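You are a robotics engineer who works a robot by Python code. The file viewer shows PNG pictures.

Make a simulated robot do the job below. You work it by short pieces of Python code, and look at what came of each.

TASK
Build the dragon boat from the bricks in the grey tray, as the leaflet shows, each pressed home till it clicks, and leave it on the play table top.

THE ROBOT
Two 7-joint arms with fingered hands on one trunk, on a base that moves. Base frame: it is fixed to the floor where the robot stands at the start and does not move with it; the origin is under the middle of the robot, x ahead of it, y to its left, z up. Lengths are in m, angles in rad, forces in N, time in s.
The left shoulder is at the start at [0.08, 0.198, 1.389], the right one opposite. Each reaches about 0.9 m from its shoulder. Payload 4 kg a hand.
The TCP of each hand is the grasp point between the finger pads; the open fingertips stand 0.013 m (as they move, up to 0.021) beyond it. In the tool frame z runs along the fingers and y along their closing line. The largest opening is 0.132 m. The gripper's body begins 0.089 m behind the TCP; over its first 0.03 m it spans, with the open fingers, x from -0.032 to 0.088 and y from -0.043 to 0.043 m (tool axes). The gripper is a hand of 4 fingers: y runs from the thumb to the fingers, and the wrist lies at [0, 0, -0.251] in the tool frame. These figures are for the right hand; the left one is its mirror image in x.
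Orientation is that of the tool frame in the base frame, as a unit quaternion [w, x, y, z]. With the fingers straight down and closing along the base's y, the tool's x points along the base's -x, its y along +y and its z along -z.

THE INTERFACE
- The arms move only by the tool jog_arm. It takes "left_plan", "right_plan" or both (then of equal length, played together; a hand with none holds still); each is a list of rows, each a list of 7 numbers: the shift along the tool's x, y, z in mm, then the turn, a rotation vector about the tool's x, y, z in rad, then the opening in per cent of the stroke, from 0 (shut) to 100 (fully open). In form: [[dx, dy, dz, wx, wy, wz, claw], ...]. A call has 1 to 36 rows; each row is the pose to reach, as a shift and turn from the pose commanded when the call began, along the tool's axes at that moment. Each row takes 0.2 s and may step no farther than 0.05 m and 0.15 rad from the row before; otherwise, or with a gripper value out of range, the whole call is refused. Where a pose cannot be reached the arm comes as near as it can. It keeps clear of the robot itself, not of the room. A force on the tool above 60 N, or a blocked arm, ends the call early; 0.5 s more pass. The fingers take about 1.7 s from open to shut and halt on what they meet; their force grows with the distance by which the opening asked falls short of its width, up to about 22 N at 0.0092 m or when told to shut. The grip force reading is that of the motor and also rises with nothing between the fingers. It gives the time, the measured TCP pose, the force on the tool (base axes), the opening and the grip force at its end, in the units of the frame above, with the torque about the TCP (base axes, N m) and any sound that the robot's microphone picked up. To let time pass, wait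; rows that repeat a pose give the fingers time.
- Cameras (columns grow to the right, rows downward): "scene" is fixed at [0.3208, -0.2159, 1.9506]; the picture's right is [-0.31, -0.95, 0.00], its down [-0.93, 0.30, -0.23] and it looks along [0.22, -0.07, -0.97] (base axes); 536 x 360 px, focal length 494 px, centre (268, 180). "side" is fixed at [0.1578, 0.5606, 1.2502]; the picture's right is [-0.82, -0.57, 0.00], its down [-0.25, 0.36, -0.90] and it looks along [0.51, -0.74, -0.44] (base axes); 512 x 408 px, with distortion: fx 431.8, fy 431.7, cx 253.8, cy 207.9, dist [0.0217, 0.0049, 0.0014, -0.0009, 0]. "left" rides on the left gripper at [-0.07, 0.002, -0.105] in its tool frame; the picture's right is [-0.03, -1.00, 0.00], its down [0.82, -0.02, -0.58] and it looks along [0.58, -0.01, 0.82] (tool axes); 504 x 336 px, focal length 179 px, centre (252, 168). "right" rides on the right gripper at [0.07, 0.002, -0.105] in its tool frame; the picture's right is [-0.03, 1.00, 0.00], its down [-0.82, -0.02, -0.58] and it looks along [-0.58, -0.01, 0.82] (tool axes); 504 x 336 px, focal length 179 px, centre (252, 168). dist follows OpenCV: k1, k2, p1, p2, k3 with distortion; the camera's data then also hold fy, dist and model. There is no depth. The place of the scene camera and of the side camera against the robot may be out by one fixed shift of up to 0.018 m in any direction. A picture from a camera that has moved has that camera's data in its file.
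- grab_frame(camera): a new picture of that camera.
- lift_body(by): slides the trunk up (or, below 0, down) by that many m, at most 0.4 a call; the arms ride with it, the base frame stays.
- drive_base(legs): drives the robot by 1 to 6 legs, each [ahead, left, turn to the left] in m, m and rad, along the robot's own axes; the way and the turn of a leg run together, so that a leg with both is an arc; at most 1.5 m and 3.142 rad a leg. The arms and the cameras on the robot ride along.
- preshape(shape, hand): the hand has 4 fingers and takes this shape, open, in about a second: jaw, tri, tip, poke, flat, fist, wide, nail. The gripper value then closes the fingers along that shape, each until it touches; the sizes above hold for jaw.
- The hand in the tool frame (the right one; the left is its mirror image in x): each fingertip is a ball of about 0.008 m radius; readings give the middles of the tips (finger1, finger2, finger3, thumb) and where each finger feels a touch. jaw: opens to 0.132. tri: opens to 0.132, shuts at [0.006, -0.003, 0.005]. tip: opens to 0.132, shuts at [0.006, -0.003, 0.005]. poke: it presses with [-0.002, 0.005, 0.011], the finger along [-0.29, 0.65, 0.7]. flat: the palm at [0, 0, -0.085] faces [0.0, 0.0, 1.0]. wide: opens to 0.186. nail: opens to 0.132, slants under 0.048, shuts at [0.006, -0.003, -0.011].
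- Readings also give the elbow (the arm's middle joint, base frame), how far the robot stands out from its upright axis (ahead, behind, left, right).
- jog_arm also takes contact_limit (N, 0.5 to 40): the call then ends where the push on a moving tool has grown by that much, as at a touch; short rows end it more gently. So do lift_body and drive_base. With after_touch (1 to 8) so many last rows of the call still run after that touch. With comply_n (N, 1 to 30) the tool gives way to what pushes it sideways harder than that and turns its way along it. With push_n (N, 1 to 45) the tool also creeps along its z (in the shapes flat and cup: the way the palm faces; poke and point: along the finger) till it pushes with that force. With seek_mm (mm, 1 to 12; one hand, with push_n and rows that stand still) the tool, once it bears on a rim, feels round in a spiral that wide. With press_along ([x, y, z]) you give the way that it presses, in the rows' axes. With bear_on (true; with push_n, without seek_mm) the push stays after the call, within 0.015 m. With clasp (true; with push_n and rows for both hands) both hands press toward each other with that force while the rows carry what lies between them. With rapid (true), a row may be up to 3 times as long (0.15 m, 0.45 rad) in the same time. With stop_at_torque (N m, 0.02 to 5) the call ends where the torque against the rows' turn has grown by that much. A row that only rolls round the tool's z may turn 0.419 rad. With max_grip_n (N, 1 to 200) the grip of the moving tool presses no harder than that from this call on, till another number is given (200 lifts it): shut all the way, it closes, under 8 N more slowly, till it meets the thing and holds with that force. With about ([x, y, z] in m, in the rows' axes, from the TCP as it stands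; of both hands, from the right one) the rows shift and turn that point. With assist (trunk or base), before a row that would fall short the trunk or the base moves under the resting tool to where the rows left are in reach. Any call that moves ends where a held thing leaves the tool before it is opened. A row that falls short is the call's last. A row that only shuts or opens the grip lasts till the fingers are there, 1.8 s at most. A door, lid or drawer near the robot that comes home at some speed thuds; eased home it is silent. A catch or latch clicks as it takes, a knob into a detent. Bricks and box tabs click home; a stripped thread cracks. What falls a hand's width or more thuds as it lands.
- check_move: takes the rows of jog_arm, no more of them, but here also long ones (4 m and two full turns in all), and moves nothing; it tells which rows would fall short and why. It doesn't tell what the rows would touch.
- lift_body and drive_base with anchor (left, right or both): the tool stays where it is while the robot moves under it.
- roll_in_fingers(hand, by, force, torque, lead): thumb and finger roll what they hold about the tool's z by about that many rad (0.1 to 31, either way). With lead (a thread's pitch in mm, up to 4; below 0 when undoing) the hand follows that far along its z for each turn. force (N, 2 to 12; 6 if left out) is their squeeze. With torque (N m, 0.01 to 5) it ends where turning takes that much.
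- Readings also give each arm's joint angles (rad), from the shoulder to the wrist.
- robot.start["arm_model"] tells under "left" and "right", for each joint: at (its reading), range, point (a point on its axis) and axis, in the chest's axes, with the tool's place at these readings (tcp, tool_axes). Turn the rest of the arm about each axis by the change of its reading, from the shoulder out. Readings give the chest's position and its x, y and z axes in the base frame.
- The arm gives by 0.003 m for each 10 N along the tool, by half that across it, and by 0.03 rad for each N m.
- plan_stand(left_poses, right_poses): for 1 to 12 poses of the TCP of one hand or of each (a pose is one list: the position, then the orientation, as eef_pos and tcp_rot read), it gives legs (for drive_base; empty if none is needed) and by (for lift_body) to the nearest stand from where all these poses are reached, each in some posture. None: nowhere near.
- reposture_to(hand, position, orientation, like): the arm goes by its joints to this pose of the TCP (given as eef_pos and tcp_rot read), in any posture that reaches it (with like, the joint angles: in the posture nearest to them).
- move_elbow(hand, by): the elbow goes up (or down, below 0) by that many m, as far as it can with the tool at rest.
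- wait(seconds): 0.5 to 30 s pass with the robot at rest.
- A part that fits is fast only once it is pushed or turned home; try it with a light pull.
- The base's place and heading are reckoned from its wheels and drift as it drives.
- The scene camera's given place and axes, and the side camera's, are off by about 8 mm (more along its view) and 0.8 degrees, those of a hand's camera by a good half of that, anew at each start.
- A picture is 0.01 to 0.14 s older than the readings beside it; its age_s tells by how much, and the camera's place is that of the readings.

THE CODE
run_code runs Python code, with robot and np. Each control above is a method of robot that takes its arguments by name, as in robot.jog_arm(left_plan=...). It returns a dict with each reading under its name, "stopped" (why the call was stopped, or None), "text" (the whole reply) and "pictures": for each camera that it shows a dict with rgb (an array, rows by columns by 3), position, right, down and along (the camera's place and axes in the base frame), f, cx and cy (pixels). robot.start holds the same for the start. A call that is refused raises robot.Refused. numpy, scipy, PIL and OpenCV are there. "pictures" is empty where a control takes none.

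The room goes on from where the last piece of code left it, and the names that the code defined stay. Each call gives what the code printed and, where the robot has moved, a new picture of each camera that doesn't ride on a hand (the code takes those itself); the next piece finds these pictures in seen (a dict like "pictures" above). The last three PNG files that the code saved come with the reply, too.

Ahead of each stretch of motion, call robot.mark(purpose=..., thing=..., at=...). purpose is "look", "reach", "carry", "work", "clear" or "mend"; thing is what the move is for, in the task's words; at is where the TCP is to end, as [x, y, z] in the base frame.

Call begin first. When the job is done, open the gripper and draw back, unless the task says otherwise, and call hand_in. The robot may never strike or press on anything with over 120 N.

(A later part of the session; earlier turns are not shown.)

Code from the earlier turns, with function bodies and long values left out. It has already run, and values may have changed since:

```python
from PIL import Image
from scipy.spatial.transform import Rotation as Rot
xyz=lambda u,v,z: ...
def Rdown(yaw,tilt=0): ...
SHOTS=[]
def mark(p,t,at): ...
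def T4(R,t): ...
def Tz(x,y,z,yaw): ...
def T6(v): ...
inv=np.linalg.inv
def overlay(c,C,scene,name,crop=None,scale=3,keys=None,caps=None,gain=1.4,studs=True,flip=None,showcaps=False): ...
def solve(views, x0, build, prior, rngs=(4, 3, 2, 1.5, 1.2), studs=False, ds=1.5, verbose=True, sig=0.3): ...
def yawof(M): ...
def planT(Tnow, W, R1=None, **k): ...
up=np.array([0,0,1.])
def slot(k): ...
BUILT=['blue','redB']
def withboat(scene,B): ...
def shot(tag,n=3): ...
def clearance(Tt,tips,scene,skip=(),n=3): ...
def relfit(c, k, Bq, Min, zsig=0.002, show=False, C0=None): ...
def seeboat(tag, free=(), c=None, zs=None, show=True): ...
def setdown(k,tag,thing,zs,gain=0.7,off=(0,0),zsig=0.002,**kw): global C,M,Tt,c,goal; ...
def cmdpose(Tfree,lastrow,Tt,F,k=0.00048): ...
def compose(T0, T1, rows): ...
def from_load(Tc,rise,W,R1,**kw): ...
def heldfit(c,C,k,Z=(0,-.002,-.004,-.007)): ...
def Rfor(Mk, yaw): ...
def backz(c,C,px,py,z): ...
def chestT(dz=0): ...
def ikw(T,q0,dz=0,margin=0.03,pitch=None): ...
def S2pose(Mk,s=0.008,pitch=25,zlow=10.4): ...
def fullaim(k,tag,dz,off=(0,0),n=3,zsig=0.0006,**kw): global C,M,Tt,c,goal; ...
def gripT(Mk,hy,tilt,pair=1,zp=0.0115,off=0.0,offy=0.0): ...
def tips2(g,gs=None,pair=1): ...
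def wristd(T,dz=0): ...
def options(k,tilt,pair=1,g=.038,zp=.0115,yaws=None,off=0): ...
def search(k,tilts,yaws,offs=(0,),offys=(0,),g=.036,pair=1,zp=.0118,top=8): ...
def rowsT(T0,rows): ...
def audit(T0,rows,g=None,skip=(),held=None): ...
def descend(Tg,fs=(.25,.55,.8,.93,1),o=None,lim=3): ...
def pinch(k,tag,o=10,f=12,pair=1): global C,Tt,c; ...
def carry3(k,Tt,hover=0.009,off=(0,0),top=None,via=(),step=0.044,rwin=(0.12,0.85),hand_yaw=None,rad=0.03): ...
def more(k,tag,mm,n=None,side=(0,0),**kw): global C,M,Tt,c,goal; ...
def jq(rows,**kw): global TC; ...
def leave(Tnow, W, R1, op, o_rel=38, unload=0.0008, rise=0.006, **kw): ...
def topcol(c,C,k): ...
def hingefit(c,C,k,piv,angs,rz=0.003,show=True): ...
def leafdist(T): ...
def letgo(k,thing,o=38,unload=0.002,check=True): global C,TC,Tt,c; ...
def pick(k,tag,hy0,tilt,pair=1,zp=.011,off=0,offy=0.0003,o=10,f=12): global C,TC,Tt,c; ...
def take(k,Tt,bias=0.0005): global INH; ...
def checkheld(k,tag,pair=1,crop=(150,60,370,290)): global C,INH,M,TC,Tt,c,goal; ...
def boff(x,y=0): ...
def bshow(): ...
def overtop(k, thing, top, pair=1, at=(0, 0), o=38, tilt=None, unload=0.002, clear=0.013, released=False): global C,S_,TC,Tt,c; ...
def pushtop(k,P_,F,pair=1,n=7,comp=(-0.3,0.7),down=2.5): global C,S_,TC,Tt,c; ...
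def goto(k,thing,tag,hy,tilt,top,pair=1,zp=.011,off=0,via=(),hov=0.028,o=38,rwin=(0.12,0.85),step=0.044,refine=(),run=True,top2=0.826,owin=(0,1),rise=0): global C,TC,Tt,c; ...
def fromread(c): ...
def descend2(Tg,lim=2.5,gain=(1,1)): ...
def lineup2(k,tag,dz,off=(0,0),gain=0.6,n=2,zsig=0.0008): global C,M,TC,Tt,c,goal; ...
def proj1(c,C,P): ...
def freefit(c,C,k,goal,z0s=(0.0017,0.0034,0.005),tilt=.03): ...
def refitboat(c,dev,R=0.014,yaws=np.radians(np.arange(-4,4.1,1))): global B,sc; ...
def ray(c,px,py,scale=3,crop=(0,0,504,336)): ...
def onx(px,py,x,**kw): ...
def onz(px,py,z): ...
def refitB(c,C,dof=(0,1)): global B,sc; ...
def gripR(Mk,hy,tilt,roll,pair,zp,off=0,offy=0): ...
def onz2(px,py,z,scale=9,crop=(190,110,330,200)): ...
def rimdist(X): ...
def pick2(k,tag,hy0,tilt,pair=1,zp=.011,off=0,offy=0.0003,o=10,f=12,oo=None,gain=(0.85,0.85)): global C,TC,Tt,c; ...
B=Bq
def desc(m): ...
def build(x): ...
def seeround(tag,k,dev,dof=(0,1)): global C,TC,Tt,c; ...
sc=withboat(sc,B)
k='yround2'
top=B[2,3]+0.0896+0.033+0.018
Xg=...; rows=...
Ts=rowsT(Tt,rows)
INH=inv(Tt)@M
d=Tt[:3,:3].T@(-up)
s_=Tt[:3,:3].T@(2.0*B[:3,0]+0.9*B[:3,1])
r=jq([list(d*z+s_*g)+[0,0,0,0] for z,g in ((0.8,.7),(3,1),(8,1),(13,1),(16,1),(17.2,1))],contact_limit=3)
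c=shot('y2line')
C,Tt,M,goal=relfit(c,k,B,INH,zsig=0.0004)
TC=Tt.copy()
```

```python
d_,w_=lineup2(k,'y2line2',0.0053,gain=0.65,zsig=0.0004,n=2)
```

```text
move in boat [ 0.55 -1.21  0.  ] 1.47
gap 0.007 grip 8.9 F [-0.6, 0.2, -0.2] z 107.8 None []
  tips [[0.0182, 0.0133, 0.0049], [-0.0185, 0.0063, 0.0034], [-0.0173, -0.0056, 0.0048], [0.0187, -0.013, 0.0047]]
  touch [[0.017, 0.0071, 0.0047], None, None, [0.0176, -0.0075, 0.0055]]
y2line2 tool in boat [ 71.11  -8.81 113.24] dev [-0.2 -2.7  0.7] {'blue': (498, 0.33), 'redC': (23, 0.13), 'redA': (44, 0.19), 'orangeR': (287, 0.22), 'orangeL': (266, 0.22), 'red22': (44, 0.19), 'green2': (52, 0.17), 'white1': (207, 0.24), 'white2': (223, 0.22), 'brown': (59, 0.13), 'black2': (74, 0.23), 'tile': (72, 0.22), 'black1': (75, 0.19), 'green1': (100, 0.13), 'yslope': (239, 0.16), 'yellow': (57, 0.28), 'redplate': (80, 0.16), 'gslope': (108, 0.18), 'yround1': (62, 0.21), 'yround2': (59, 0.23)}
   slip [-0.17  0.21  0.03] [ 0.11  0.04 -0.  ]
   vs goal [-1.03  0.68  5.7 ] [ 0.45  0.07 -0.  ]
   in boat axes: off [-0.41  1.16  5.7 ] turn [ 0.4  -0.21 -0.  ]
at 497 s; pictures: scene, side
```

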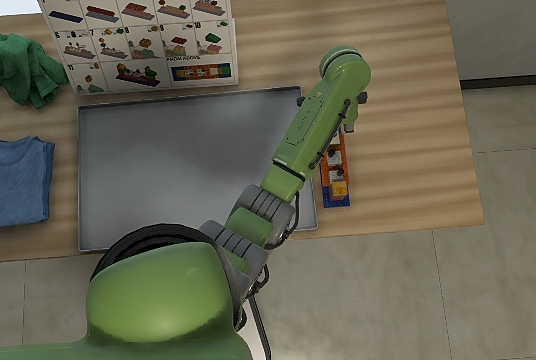

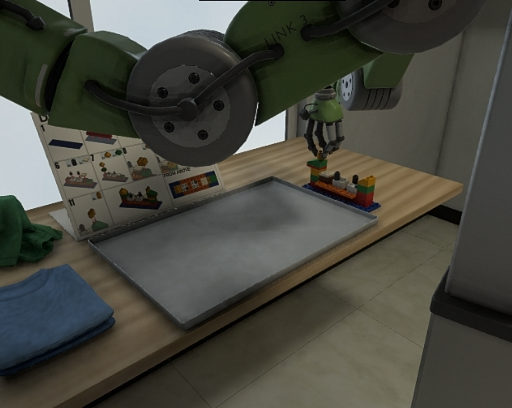

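```python
mark('work','yellow round brick',Tt[:3,3]-up*0.0057)
d=Tt[:3,:3].T@(-up); s_=Tt[:3,:3].T@(0.35*B[:3,0]-1.05*B[:3,1])
r=jq([list(d*z+s_)+[0,0,0,0] for z in (0.3,0.9,1.8,2.8,3.6)])
c=shot('y2dn'); C,Tt,M,goal=relfit(c,k,B,INH,zsig=0.0006); bshow()
```

```text
gap 0.0073 grip 9.5 F [-0.3, 0.6, 3.2] z 106.9 None []
  tips [[0.018, 0.013, 0.0045], [-0.0185, 0.0063, 0.0034], [-0.0173, -0.0056, 0.0048], [0.0187, -0.013, 0.0047]]
  touch [[0.0184, 0.0089, 0.0043], None, None, [0.0181, -0.0081, 0.0049]]
y2dn tool in boat [ 72.1  -10.05 111.42] dev [-0.3 -1.8  0.5] {'blue': (508, 0.36), 'redC': (25, 0.11), 'redA': (45, 0.19), 'orangeR': (322, 0.22), 'orangeL': (271, 0.24), 'red22': (47, 0.18), 'green2': (53, 0.17), 'white1': (215, 0.24), 'white2': (228, 0.23), 'brown': (58, 0.12), 'black2': (76, 0.35), 'tile': (73, 0.24), 'black1': (78, 0.23), 'green1': (101, 0.14), 'yslope': (240, 0.16), 'yellow': (58, 0.29), 'redplate': (81, 0.22), 'gslope': (112, 0.16), 'yround1': (61, 0.24), 'yround2': (60, 0.23)}
   slip [-0.12  0.09  0.1 ] [ 0.05  0.05 -0.02]
   vs goal [0.53 0.13 3.94] [ 0.4   0.04 -0.  ]
   in boat axes: off [ 0.5  -0.21  3.94] turn [ 0.35 -0.21 -0.  ]
at 499 s; pictures: scene, side
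```

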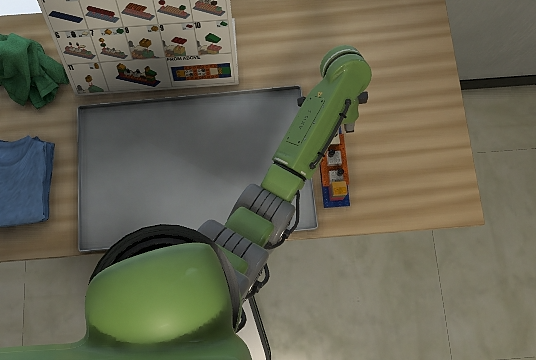

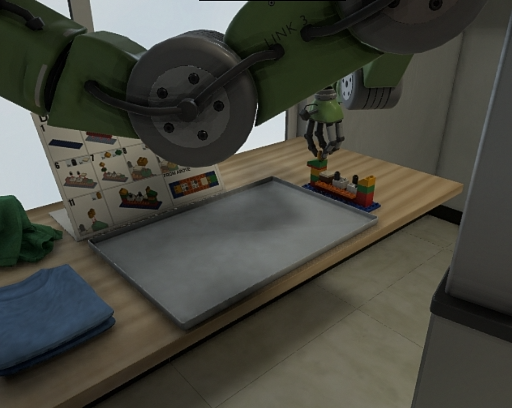

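```python
s_=Tt[:3,:3].T@(-0.55*B[:3,0]+0.15*B[:3,1])
r=jq([list(d*z+s_)+[0,0,0,0] for z in (-0.3,0.4,1.5,2.6)])
c=shot('y2dn2'); C,Tt,M,goal=relfit(c,k,B,INH,zsig=0.001); bshow()
```

```text
gap 0.007 grip 8.3 F [1.4, 1.3, 6.5] z 106.5 None []
  tips [[0.018, 0.013, 0.0045], [-0.0185, 0.0063, 0.0034], [-0.0173, -0.0056, 0.0048], [0.0187, -0.013, 0.0047]]
  touch [[0.0184, 0.0086, 0.004], None, None, [0.0179, -0.0083, 0.0055]]
y2dn2 tool in boat [ 72.14 -10.09 110.93] dev [-0.1 -1.8  0.5] {'blue': (504, 0.36), 'redC': (26, 0.12), 'redA': (45, 0.15), 'orangeR': (327, 0.23), 'orangeL': (273, 0.24), 'red22': (49, 0.17), 'green2': (53, 0.14), 'white1': (210, 0.24), 'white2': (230, 0.21), 'brown': (58, 0.12), 'black2': (78, 0.27), 'tile': (72, 0.27), 'black1': (76, 0.25), 'green1': (100, 0.14), 'yslope': (243, 0.16), 'yellow': (58, 0.34), 'redplate': (81, 0.24), 'gslope': (108, 0.15), 'yround1': (62, 0.23), 'yround2': (60, 0.26)}
   slip [-0.14 -0.09  0.48] [ 0.14  0.08 -0.02]
   vs goal [ 0.58 -0.05  3.84] [ 0.55 -0.    0.  ]
   in boat axes: off [ 0.44 -0.38  3.84] turn [ 0.44 -0.33  0.  ]
at 500 s; pictures: scene, side
```

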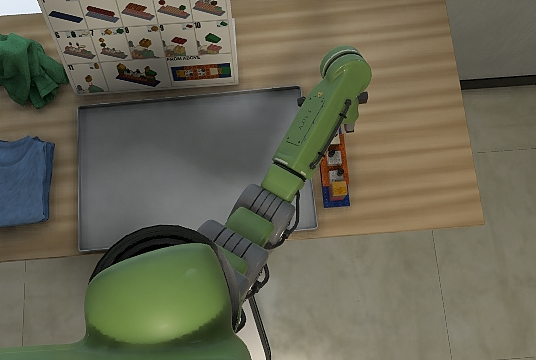

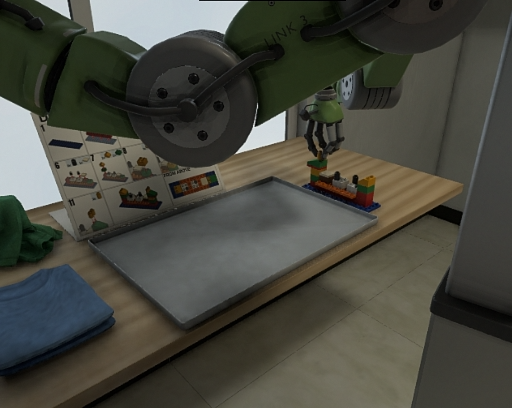

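```python
print(np.round(B[:3,:3].T@(TC[:3,3]-Tt[:3,3])*1000,2))
r=jq([list(d*z)+[0,0,0,0] for z in (-2.4,-4.6)])
c=shot('y2up'); C,Tt,M,goal=relfit(c,k,B,INH,zsig=0.0005); bshow(); Ms=freefit(c,C,k,goal,z0s=(0.0044,0.0052),tilt=0.04)
overlay(c,C,{**sc,k:goal@Tz(0,0,0.005,0)},'a.png',crop=(205,95,295,170),scale=11,studs=True,keys=[k,'gslope','yround1'])
```

```text
[-1.23  0.38 -3.89]
gap 0.0066 grip 8.9 F [0.3, 0.4, 1.5] z 106.9 None []
  tips [[0.018, 0.013, 0.0045], [-0.0185, 0.0063, 0.0034], [-0.0173, -0.0056, 0.0048], [0.0187, -0.013, 0.0047]]
  touch [[0.0177, 0.0075, 0.0048], None, None, [0.0185, -0.0074, 0.005]]
y2up tool in boat [ 71.8   -9.97 111.86] dev [-0.5 -2.6  0.9] {'blue': (511, 0.38), 'redC': (23, 0.14), 'redA': (45, 0.15), 'orangeR': (311, 0.22), 'orangeL': (278, 0.26), 'red22': (46, 0.15), 'green2': (53, 0.18), 'white1': (213, 0.21), 'white2': (227, 0.23), 'brown': (58, 0.14), 'black2': (78, 0.29), 'tile': (72, 0.24), 'black1': (75, 0.24), 'green1': (101, 0.12), 'yslope': (241, 0.18), 'yellow': (58, 0.3), 'redplate': (80, 0.21), 'gslope': (110, 0.16), 'yround1': (62, 0.25), 'yround2': (56, 0.35)}
   slip [-0.51 -0.2   0.  ] [ 0.1  -0.1  -0.01]
   vs goal [-0.15 -0.26  4.31] [ 0.47 -0.05  0.  ]
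   in boat axes: off [-0.28 -0.12  4.31] turn [ 0.35 -0.32  0.  ]
0.0044 [ 0.2  -0.03  4.41] [ 0.49 -1.77 -0.  ] [(57, 0.3)]
0.0052 [0.18 0.28 5.18] [ 0.23 -1.68  0.  ] [(58, 0.34)]
at 500 s; pictures: scene, side, a.png
```

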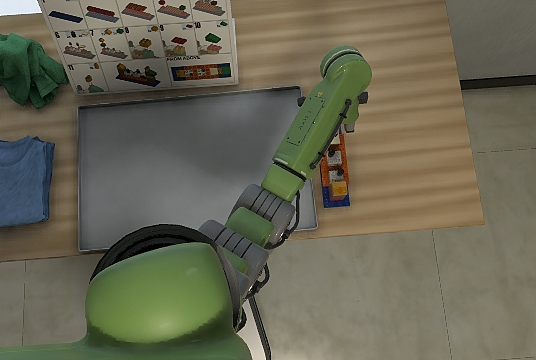

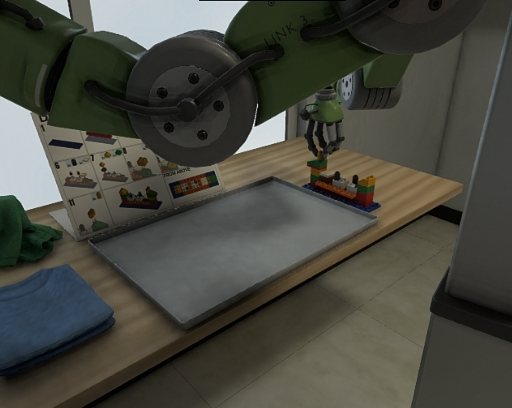

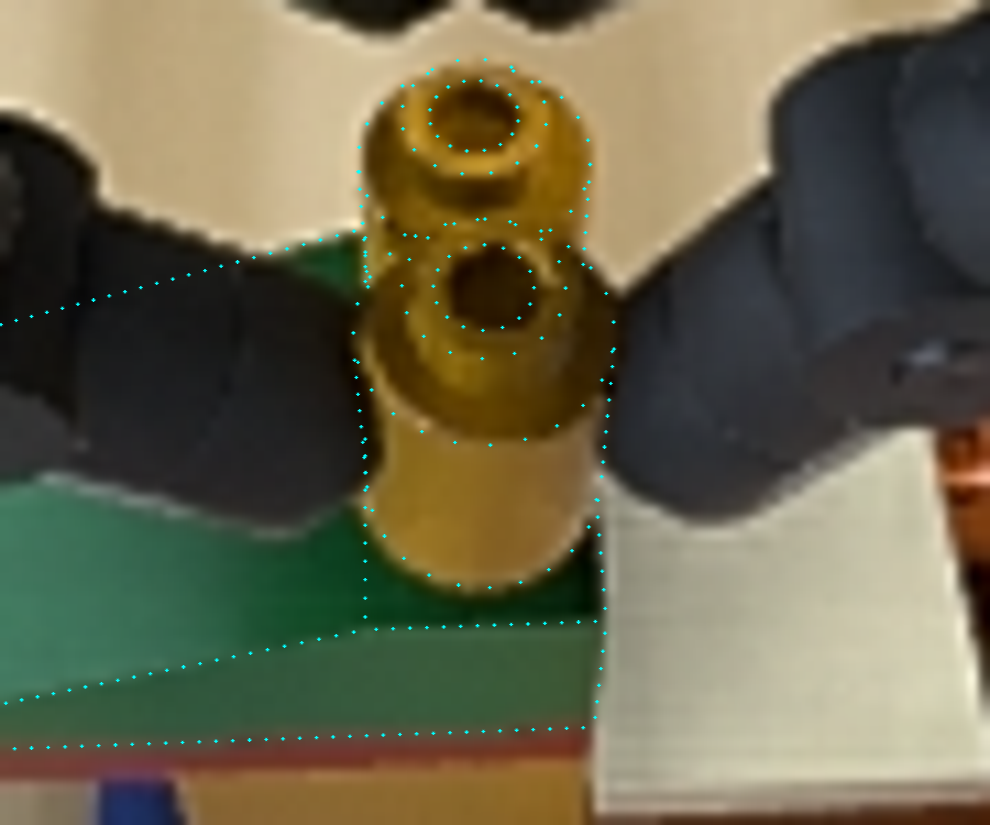

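```python
r=jq([list(d*z)+[0,0,0,0] for z in (-1.0,)])
c=shot('y2up2'); C,Tt,M,goal=relfit(c,k,B,INH,zsig=0.0005); bshow(); Ms=freefit(c,C,k,goal,z0s=(0.0050,0.0058),tilt=0.08)
overlay(c,C,{**sc,k:goal@Tz(0,0,0.0055,0)},'a.png',crop=(205,95,295,170),scale=11,studs=True,keys=[k,'gslope','yround1'])
```

```text
gap 0.0066 grip 8.5 F [1.1, 1.5, 0.1] z 106.9 None []
  tips [[0.018, 0.013, 0.0045], [-0.0185, 0.0063, 0.0034], [-0.0173, -0.0056, 0.0048], [0.0175, -0.0137, 0.0064]]
  touch [[0.0179, 0.0071, 0.005], None, None, [0.0177, -0.0076, 0.0046]]
y2up2 tool in boat [ 71.56  -9.91 111.95] dev [-0.5 -2.6  1. ] {'blue': (504, 0.36), 'redC': (24, 0.13), 'redA': (44, 0.19), 'orangeR': (317, 0.2), 'orangeL': (282, 0.23), 'red22': (47, 0.15), 'green2': (53, 0.17), 'white1': (207, 0.22), 'white2': (226, 0.19), 'brown': (58, 0.13), 'black2': (79, 0.3), 'tile': (72, 0.25), 'black1': (74, 0.22), 'green1': (101, 0.13), 'yslope': (242, 0.19), 'yellow': (58, 0.3), 'redplate': (81, 0.21), 'gslope': (109, 0.14), 'yround1': (58, 0.21), 'yround2': (63, 0.49)}
   slip [-0.72 -0.2   0.06] [ 0.09 -0.08 -0.01]
   vs goal [-0.6  -0.36  4.44] [ 0.42 -0.02  0.  ]
   in boat axes: off [-0.69  0.07  4.44] turn [ 0.33 -0.27  0.  ]
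0.005 [0.26 0.34 5.  ] [ 0.61 -3.66 -0.  ] [(67, 0.27)]
0.0058 [0.32 0.66 5.78] [ 0.5 -3.7 -0. ] [(68, 0.29)]
at 501 s; pictures: scene, side, a.png
```

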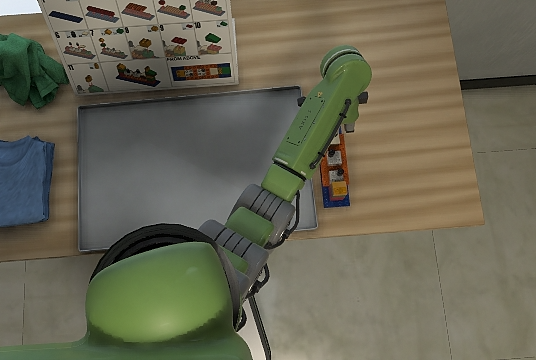

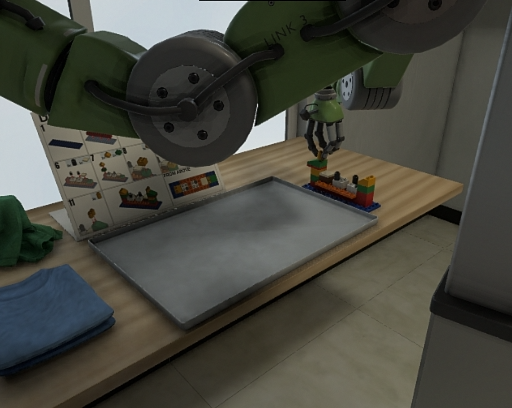

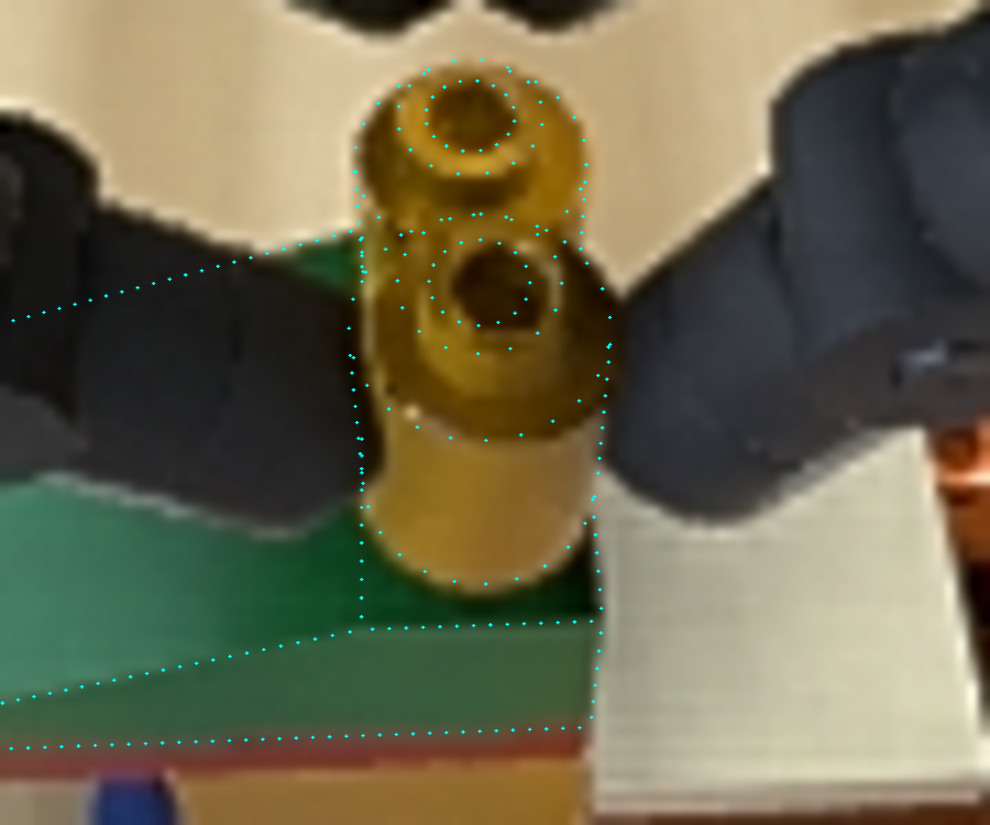

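```python
s_=Tt[:3,:3].T@(-0.7*B[:3,0]+0.1*B[:3,1])
r=jq([list(d*z+s_)+[0,0,0,0] for z in (-0.8,-0.4,0.8,2.0,3.2)])
c=shot('y2dn3'); C,Tt,M,goal=relfit(c,k,B,INH,zsig=0.0007); bshow(); Ms=freefit(c,C,k,goal,z0s=(0.003,0.0044),tilt=0.08)
overlay(c,C,{**sc,k:goal@Tz(0,0,0.0034,0)},'a.png',crop=(205,95,295,170),scale=11,studs=True,keys=[k,'gslope','yround1'])
```

```text
gap 0.0067 grip 9.4 F [-0.9, -0.9, 2.1] z 106.6 None []
  tips [[0.0181, 0.012, 0.0048], [-0.0185, 0.0063, 0.0034], [-0.0173, -0.0056, 0.0048], [0.0175, -0.0137, 0.0064]]
  touch [[0.0181, 0.0071, 0.0029], None, None, [0.0181, -0.009, 0.0055]]
y2dn3 tool in boat [ 70.37  -9.79 110.97] dev [ 0.1 -2.   0.6] {'blue': (503, 0.39), 'redC': (23, 0.16), 'redA': (44, 0.14), 'orangeR': (324, 0.22), 'orangeL': (269, 0.23), 'red22': (46, 0.19), 'green2': (53, 0.16), 'white1': (209, 0.23), 'white2': (228, 0.21), 'brown': (59, 0.13), 'black2': (77, 0.22), 'tile': (73, 0.26), 'black1': (78, 0.24), 'green1': (101, 0.15), 'yslope': (243, 0.16), 'yellow': (58, 0.3), 'redplate': (81, 0.15), 'gslope': (104, 0.15), 'yround1': (60, 0.18), 'yround2': (53, 0.52)}
   slip [-0.96 -0.87  0.1 ] [ 0.06 -0.03 -0.  ]
   vs goal [-1.86 -1.68  3.49] [ 0.38 -0.07  0.  ]
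   in boat axes: off [-2.49 -0.23  3.49] turn [ 0.26 -0.29  0.  ]
0.003 [-1.04 -0.17  2.98] [ 0.66  3.93 -0.  ] [(40, 0.24)]
0.0044 [-0.91  0.39  4.38] [ 1.37  3.65 -0.  ] [(40, 0.38)]
at 502 s; pictures: scene, side, a.png
```

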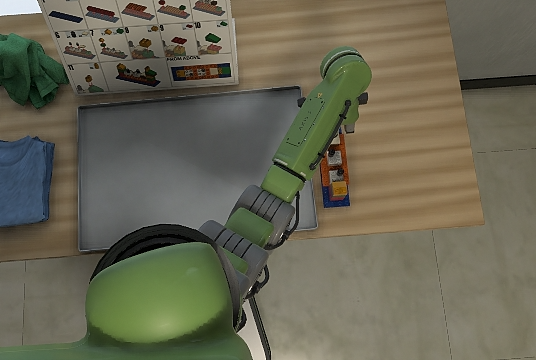

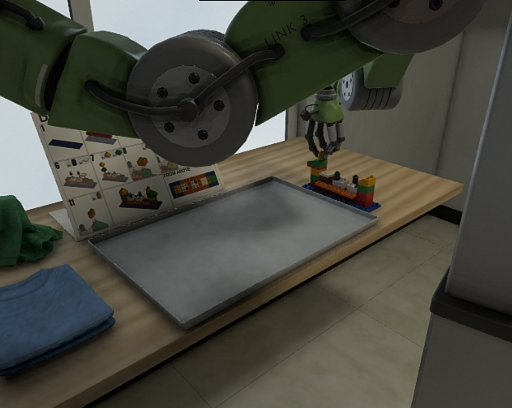

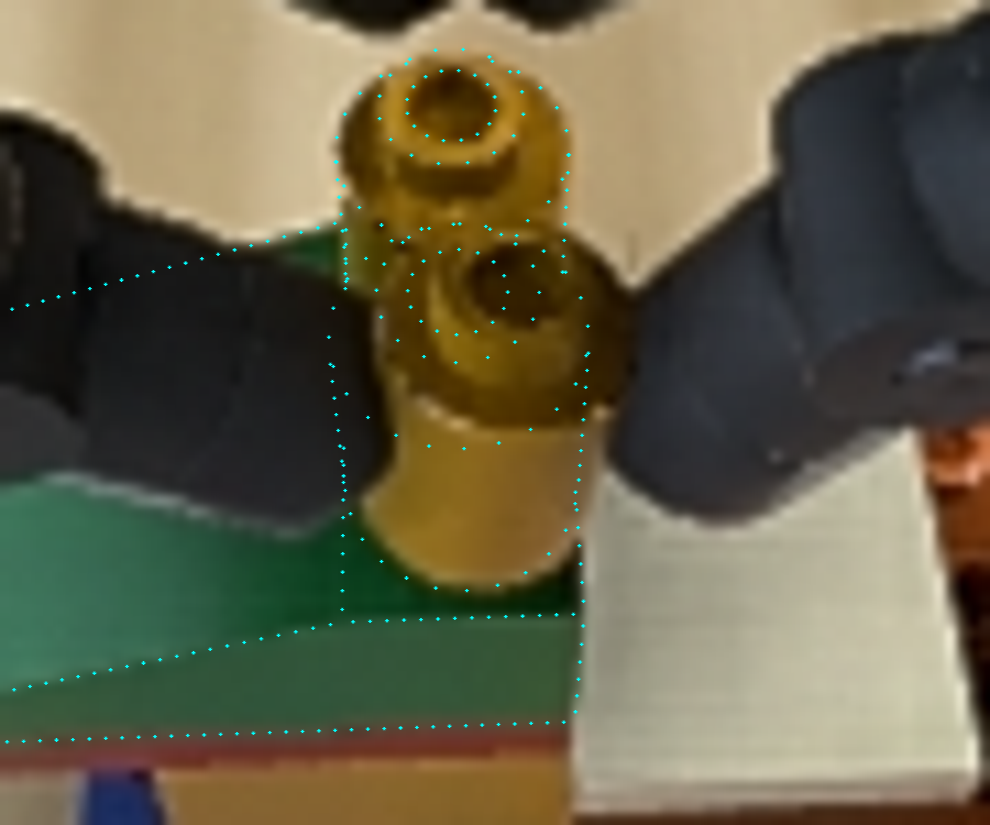

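```python
def leanfit(c,C,k,goal,z0,leans=(-9,-6,-3,0,3),xs=(-.0015,0,.001)):
    s0={j:B@slot(j) for j in BUILT}; res=[]; G0=T4(B[:3,:3],goal[:3,3])
    for a in leans:
        for x0 in xs:
            M0=G0@T6([x0,0,z0,0,np.radians(a),0])
            def build(x): return [C],[{**s0,k:M0@T6(x)}]
            x,sg,info=solve([(c,[k])],np.zeros(6),build,lambda x:x/np.array([.002,.002,.0002,.08,.08,.001]),rngs=(2,1.5,1.2,1.2),studs=True,verbose=False)
            n,e=list(info.values())[0]; res.append((e/max(n,1)**1.5,n,e,M0@T6(x)))
    res.sort(key=lambda x:x[0])
    for _,n,e,M_ in res[:3]:
        D=inv(G0)@M_; print('  foot',np.round(D[:3,3]*1000,2),'lean',np.round(np.degrees(Rot.from_matrix(D[:3,:3]).as_rotvec())[:2],1),n,round(float(e),2))
    return res[0][3]
Ml=leanfit(c,C,k,goal,0.0038)
s_=Tt[:3,:3].T@(1.5*B[:3,0])
r=jq([list(s_*f+d*0.2*f)+[0,0,0,0] for f in (0.35,0.7,1)])
c=shot('y2slide'); C,Tt,M,goal=relfit(c,k,B,INH,zsig=0.0007); Ml=leanfit(c,C,k,goal,0.0035)
overlay(c,C,{**sc,k:Ml},'a.png',crop=(205,95,295,170),scale=11,studs=True,keys=[k,'gslope','yround1'])
```

```text
foot [-0.69  0.3   3.93] lean [ 1.8 -7. ] 53 0.27
  foot [-0.88  0.26  3.84] lean [ 1.7 -5.5] 54 0.29
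  foot [-0.89  0.23  3.76] lean [ 1.8 -5.2] 57 0.33
gap 0.0075 grip 8.8 F [-0.3, 0.4, 1.4] z 107.1 None []
  tips [[0.0181, 0.012, 0.0048], [-0.0185, 0.0063, 0.0034], [-0.0173, -0.0056, 0.0048], [0.0185, -0.0139, 0.0052]]
  touch [[0.0172, 0.0073, 0.004], None, None, [0.0179, -0.009, 0.0047]]
y2slide tool in boat [ 71.67  -9.73 110.16] dev [-0.5 -1.5  0. ] {'blue': (511, 0.37), 'redC': (24, 0.15), 'redA': (44, 0.19), 'orangeR': (334, 0.23), 'orangeL': (274, 0.24), 'red22': (46, 0.26), 'green2': (53, 0.16), 'white1': (211, 0.21), 'white2': (218, 0.21), 'brown': (58, 0.16), 'black2': (78, 0.27), 'tile': (72, 0.23), 'black1': (78, 0.2), 'green1': (101, 0.15), 'yslope': (242, 0.17), 'yellow': (59, 0.35), 'redplate': (82, 0.18), 'gslope': (106, 0.16), 'yround1': (62, 0.21), 'yround2': (55, 0.47)}
   slip [-0.89 -1.05  0.14] [ 0.09 -0.01 -0.02]
   vs goal [-0.85 -1.02  2.75] [ 0.47  0.07 -0.  ]
  foot [0.01 0.53 3.58] lean [ 2.  -4.5] 58 0.24
  foot [0.28 0.48 3.53] lean [ 2.1 -5.4] 59 0.25
  foot [0.16 0.44 3.46] lean [ 1.8 -4.6] 57 0.24
at 503 s; pictures: scene, side, a.png
```

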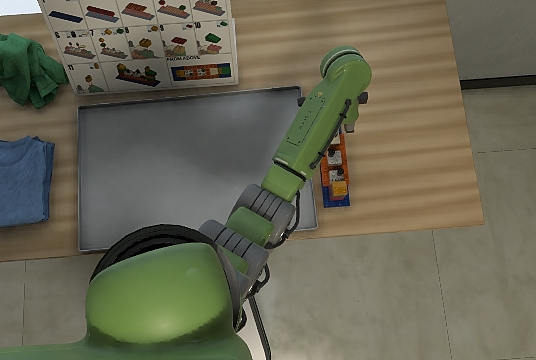

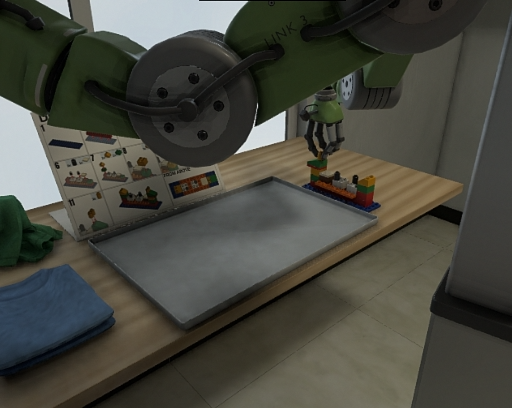

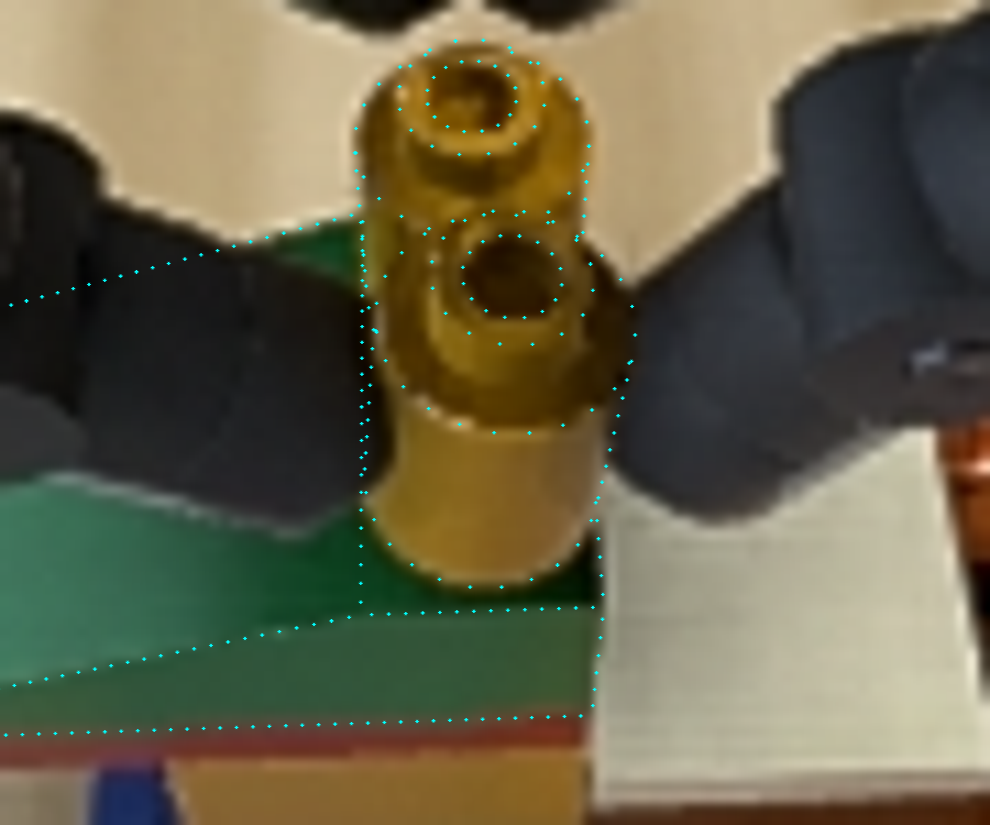

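```python
s_=Tt[:3,:3].T@(0.8*B[:3,0]+0.35*B[:3,1])
r=jq([list(s_*f+d*z)+[0,0,0,0] for f,z in ((0.5,0.6),(1,1.5),(1,2.8),(1,4.2))])
c=shot('y2press'); C,Tt,M,goal=relfit(c,k,B,INH,zsig=0.001); Ml=leanfit(c,C,k,goal,max(0,(Tt[2,3]-B[2,3])-0.1068))
overlay(c,C,{**sc,k:Ml},'a.png',crop=(205,95,295,170),scale=11,studs=True,keys=[k,'gslope','yround1'])
```

```text
gap 0.0076 grip 8.8 F [-0.4, -0.9, 4.2] z 102.3 None []
  tips [[0.0181, 0.012, 0.0048], [-0.0185, 0.0063, 0.0034], [-0.0173, -0.0056, 0.0048], [0.0185, -0.0139, 0.0052]]
  touch [[0.018, 0.0075, 0.004], None, None, [0.0187, -0.0075, 0.0046]]
y2press tool in boat [ 71.68  -9.42 107.15] dev [-1.7 -1.6  1. ] {'blue': (517, 0.29), 'redC': (23, 0.11), 'redA': (46, 0.2), 'orangeR': (352, 0.26), 'orangeL': (281, 0.23), 'red22': (45, 0.19), 'green2': (53, 0.16), 'white1': (209, 0.26), 'white2': (217, 0.23), 'brown': (61, 0.15), 'black2': (80, 0.27), 'tile': (72, 0.27), 'black1': (76, 0.22), 'green1': (104, 0.15), 'yslope': (247, 0.15), 'yellow': (59, 0.32), 'redplate': (83, 0.17), 'gslope': (109, 0.14), 'yround1': (68, 0.22), 'yround2': (56, 0.38)}
   slip [-0.61 -1.3   0.11] [ 0.08 -0.04 -0.03]
   vs goal [-0.71 -1.   -0.29] [ 0.47  0.04 -0.  ]
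  foot [-0.14  0.26  0.36] lean [ 0.9 -2.4] 58 0.23
  foot [0.3  0.32 0.39] lean [ 1.6 -5.6] 59 0.27
  foot [0.02 0.25 0.31] lean [ 1.2 -3.6] 58 0.26
at 504 s; pictures: scene, side, a.png
```

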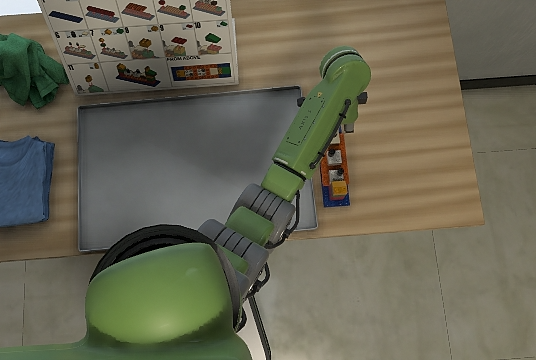

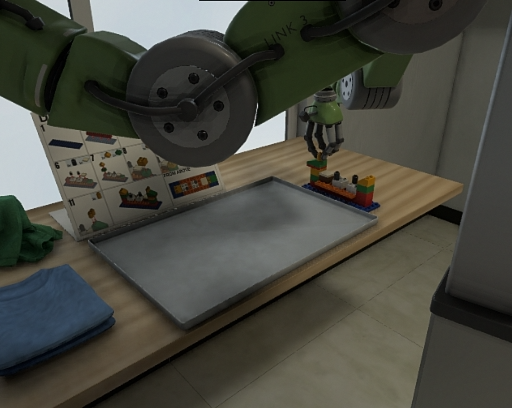

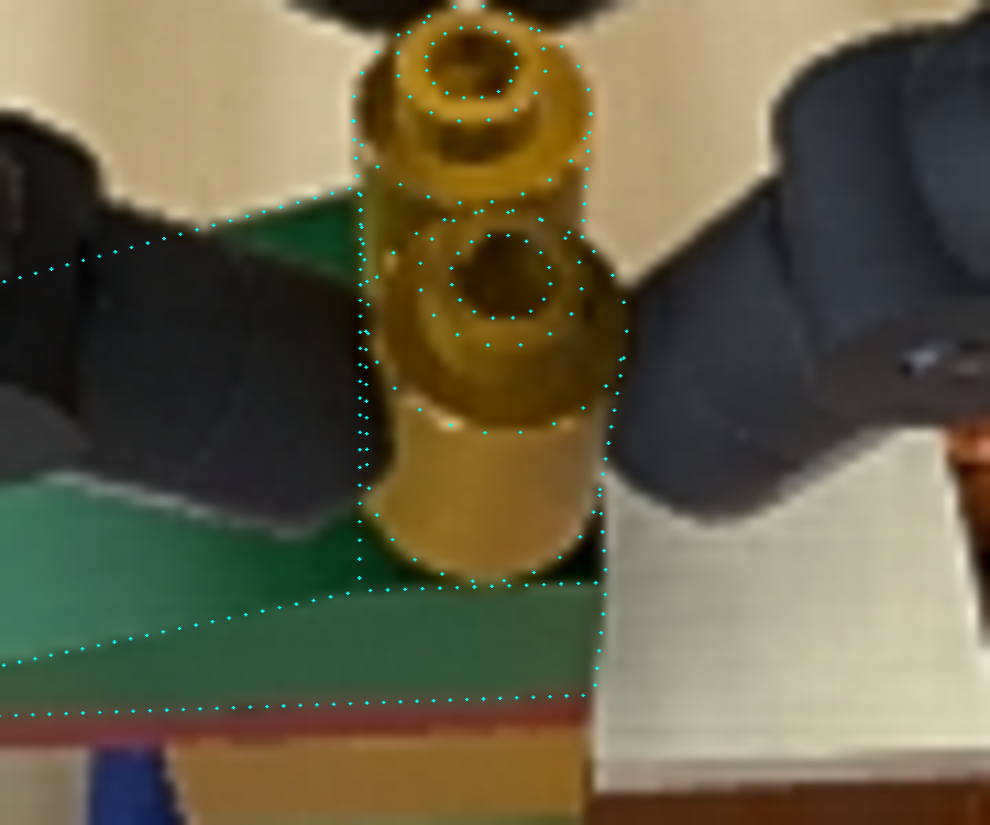

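```python
s_=Tt[:3,:3].T@(0.55*B[:3,0]+0.1*B[:3,1])
r=jq([list(s_*f+d*z)+[0,0,0,0] for f,z in ((0.7,1.0),(1,2.2),(1,3.4))])
c=shot('y2press2'); C,Tt,M,goal=relfit(c,k,B,INH,zsig=0.001); Ml=leanfit(c,C,k,goal,0.0,leans=(-3,0),xs=(0,))
```

```text
gap 0.0082 grip 9.1 F [-2.7, -0.2, 8.8] z 101.6 None ['heard: click']
  tips [[0.0181, 0.012, 0.0048], [-0.0185, 0.0063, 0.0034], [-0.0173, -0.0056, 0.0048], [0.0185, -0.0139, 0.0052]]
  touch [[0.0181, 0.0081, 0.0034], None, None, [0.0177, -0.0074, 0.0054]]
y2press2 tool in boat [ 72.46  -9.43 105.92] dev [-2.3 -1.9  0.8] {'blue': (529, 0.32), 'redC': (22, 0.12), 'redA': (46, 0.2), 'orangeR': (357, 0.24), 'orangeL': (269, 0.23), 'red22': (46, 0.26), 'green2': (53, 0.14), 'white1': (209, 0.23), 'white2': (226, 0.21), 'brown': (60, 0.15), 'black2': (76, 0.26), 'tile': (72, 0.22), 'black1': (76, 0.26), 'green1': (104, 0.13), 'yslope': (250, 0.17), 'yellow': (60, 0.26), 'redplate': (83, 0.15), 'gslope': (115, 0.18), 'yround1': (70, 0.26), 'yround2': (55, 0.27)}
   slip [-0.06 -0.99  0.17] [ 0.01  0.   -0.01]
   vs goal [ 0.49 -0.23 -1.48] [ 0.37 -0.    0.  ]
  foot [0.21 0.27 0.02] lean [ 0.1 -0.1] 62 0.18
  foot [0.14 0.25 0.  ] lean [0.  0.2] 62 0.19
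at 505 s; pictures: scene, side
```

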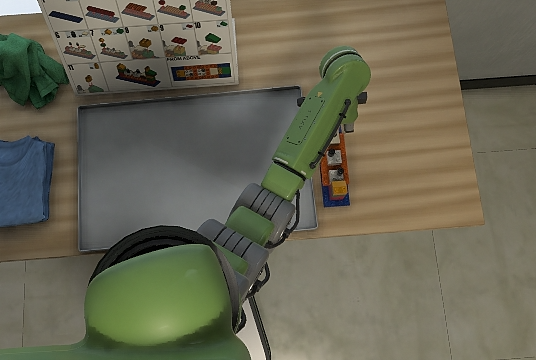

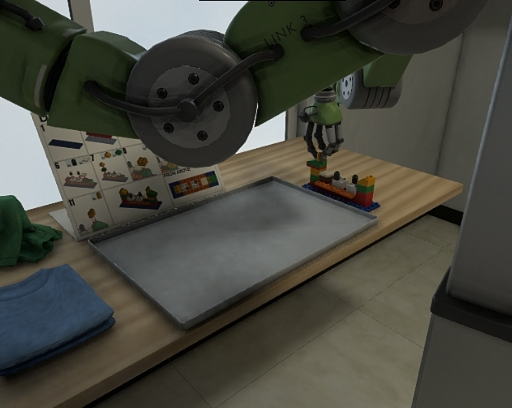

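```python
BUILT.append('yround2'); sc=withboat(sc,B)
print(clearance(Tz(0,0,0.001,0)@Tt,tips2(.023),sc,skip=('yround2',)))
S_=letgo('yround2','yellow round brick',o=23,unload=0.0008)
p=TC[:3,3]; X=xyz(0.70,-0.17,0.935)
rows=planT(TC,[[p[0],p[1],p[2]+0.05],X],Rdown(yawof(B)-np.pi/2,np.radians(8)),op=100,rwin=(0.3,1),owin=(0.25,1),rad=0.025,step=0.035)
audit(TC,rows)
```

```text
[('gslope', 6.2), ('yround1', 8.6), ('redplate', 16.9)]
gap 0.0238 grip 0.0 F [-0.6, 0.3, 0.8] z 101.6 None []
  tips [[0.0173, 0.0198, 0.0046], [-0.0184, 0.0192, 0.0048], [-0.0168, -0.0189, 0.0052], [0.0169, -0.0199, 0.0054]]
  touch None
yround2_free tool in boat [ 71.85  -9.6  106.58] dev [-1.1 -2.1  0.5] {'blue': (523, 0.31), 'redC': (23, 0.14), 'redA': (46, 0.17), 'orangeR': (355, 0.24), 'orangeL': (289, 0.22), 'red22': (46, 0.15), 'green2': (53, 0.14), 'white1': (211, 0.23), 'white2': (222, 0.21), 'brown': (60, 0.13), 'black2': (73, 0.24), 'tile': (75, 0.24), 'black1': (75, 0.28), 'green1': (105, 0.1), 'yslope': (252, 0.15), 'yellow': (60, 0.28), 'redplate': (83, 0.18), 'gslope': (130, 0.16), 'yround1': (70, 0.2), 'yround2': (80, 0.2)}
   yround2 vs slot [0.14 0.95 1.42] [-0.08 -0.1   0.04]
8 rows; min wrist dist 0.415 clear [3.3, 20.2, '-', '-', '-', '-', '-', '-'] ('yround2', 3.3)
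 every row is in reach
at 506 s; pictures: scene, side
```

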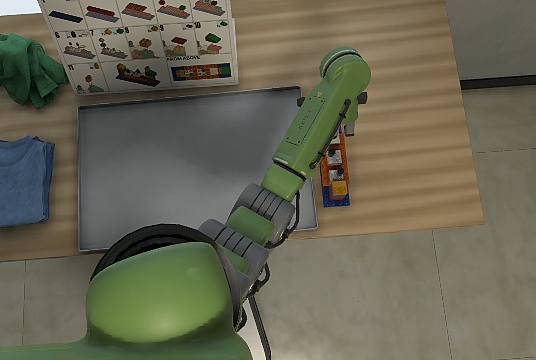

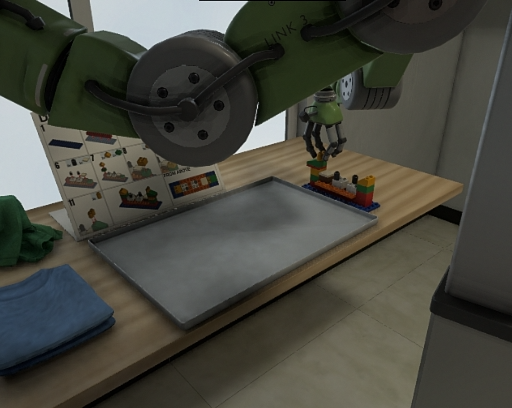

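```python
mark('clear','dragon boat',X); r=jq(rows)
c,C,Tt,S_=seeboat('final',[]); TC=Tt.copy()
overlay(c,C,sc,'a.png',crop=(160,95,345,215),scale=7,studs=True)
Image.fromarray(c['rgb'][95:215,160:345][::-1,::-1]).resize((1295,840),Image.LANCZOS).save('b.png')
```

```text
gap 0.1044 grip 0.1 F [1.2, 0.1, -0.3] z 170.6 None []
  tips [[0.0191, 0.0641, 0.0061], [-0.0183, 0.0641, 0.006], [-0.0176, -0.0642, 0.0051], [0.0178, -0.0648, 0.0056]]
  touch None
final tool in boat [ 27.7  156.53 174.58] dev [-0.9 -1.8  0.4] {'blue': (163, 0.23), 'redB': (21, 0.19), 'redC': (33, 0.29), 'redA': (36, 0.13), 'orangeR': (53, 0.33), 'orangeL': (50, 0.33), 'red22': (28, 0.41), 'green2': (32, 0.18), 'white1': (59, 0.23), 'white2': (58, 0.33), 'brown': (48, 0.12), 'black2': (41, 0.25), 'tile': (57, 0.13), 'black1': (40, 0.28), 'green1': (38, 0.2), 'yslope': (61, 0.11), 'yellow': (45, 0.43), 'redplate': (53, 0.24), 'gslope': (81, 0.21), 'yround1': (26, 0.31), 'yround2': (42, 0.36)}
Traceback (most recent call last):
  File "code316", line 4, in <module>
    Image.fromarray(c['rgb'][95:215,160:345][::-1,::-1]).resize((1295,840),Image.LANCZOS).save('b.png')
    ~~~~~~~~~~~~~~~^^^^^^^^^^^^^^^^^^^^^^^^^^^^^^^^^^^^^
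TypeError: Cannot handle this data type: (1, 1, 3), <f8
at 509 s; pictures: scene, side, a.png
```

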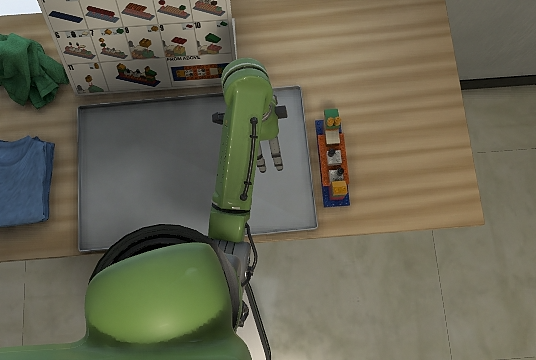

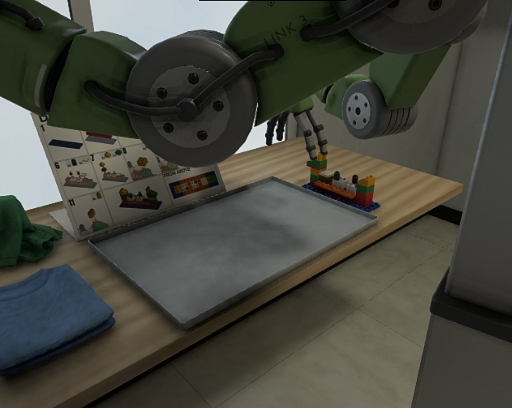

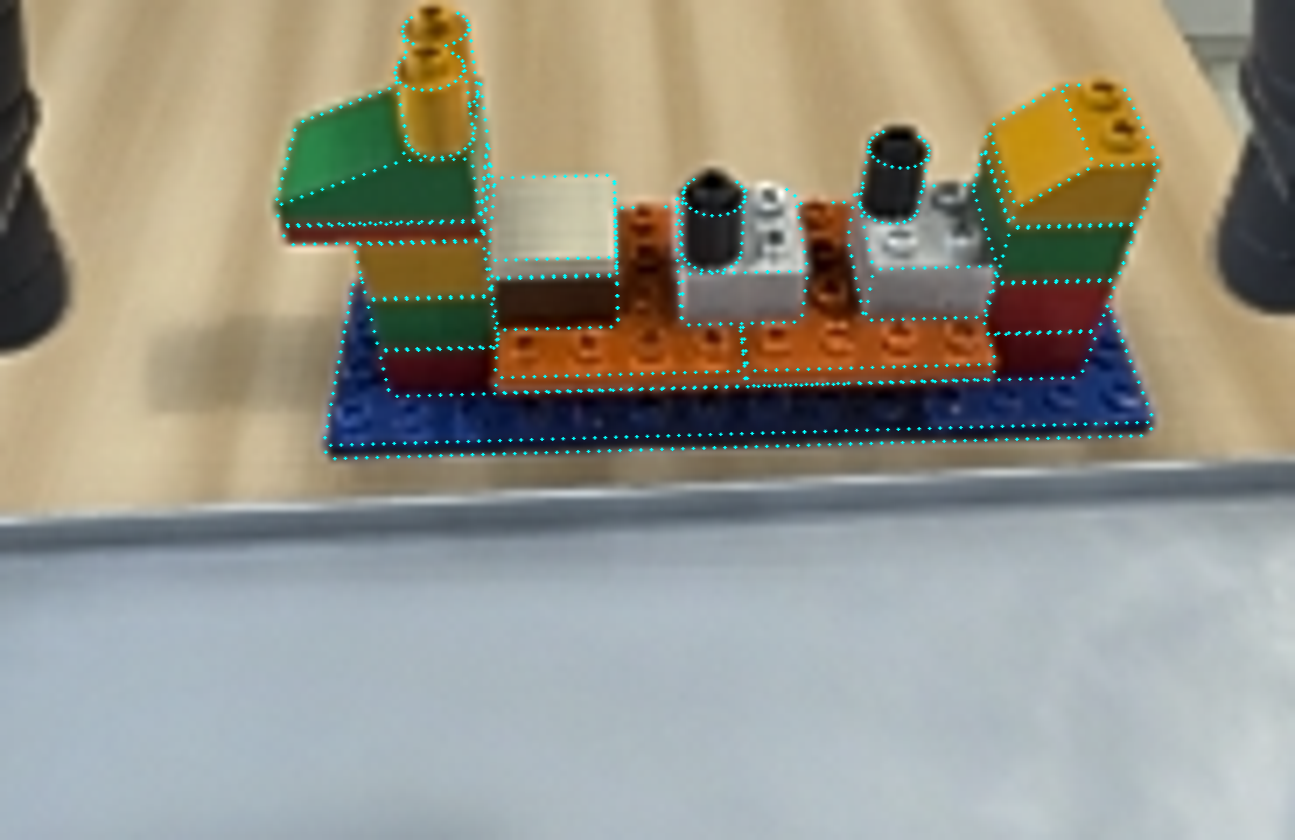

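```python
print(type(SHOTS),len(SHOTS))
tags=[s['tag'] for s in (SHOTS.values() if isinstance(SHOTS,dict) else SHOTS)]; print(tags[:40], tags[-12:])
a=np.asarray(robot.start['pictures']['scene']['rgb']).astype(np.uint8); b=np.asarray(seen['scene']['rgb']).astype(np.uint8)
Image.fromarray(np.vstack([a,b])).resize((1072,1440),Image.LANCZOS).save('c.png')
def getshot(t): return [s for s in (SHOTS.values() if isinstance(SHOTS,dict) else SHOTS) if s['tag']==t][-1]
ims=[]
for t in ('yhov','g1hov'):
    s=getshot(t); im=np.clip(s['rgb'],0,255).astype(np.uint8)[::-1,::-1]; ims.append(im[20:220,60:460])
Image.fromarray(np.vstack(ims)).resize((1400,1400),Image.LANCZOS).save('b.png')
```

```text
<class 'list'> 237
['start', 'pre-drive', 'look1', 'look2', 'hover blue', 'low blue', 'touch blue', 'touch blue2', 'grip blue', 'grip blue 2', 'retry', 'retry down', 'retry shut', 'retry lift', 'try3', 'try3 shut', 'at redB', 'grip redB', 'hover redB', 'pre redB', 'press redB', 'shift redB', 'seek redB', 'regrip', 'lift boat', 'after drop', 'probe', 'probe', 'over redC', 'at redC', 'grip redC', 'grip redC 2', 'hover redC', 'pre redC', 'press redC', 'press redC 2', 'lift boat 2', 'set boat', 'set boat', 'rel1'] ['y2line', 'y2line2', 'y2dn', 'y2dn2', 'y2up', 'y2up2', 'y2dn3', 'y2slide', 'y2press', 'y2press2', 'yround2_free', 'final']
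at 509 s; pictures: c.png, b.png
```

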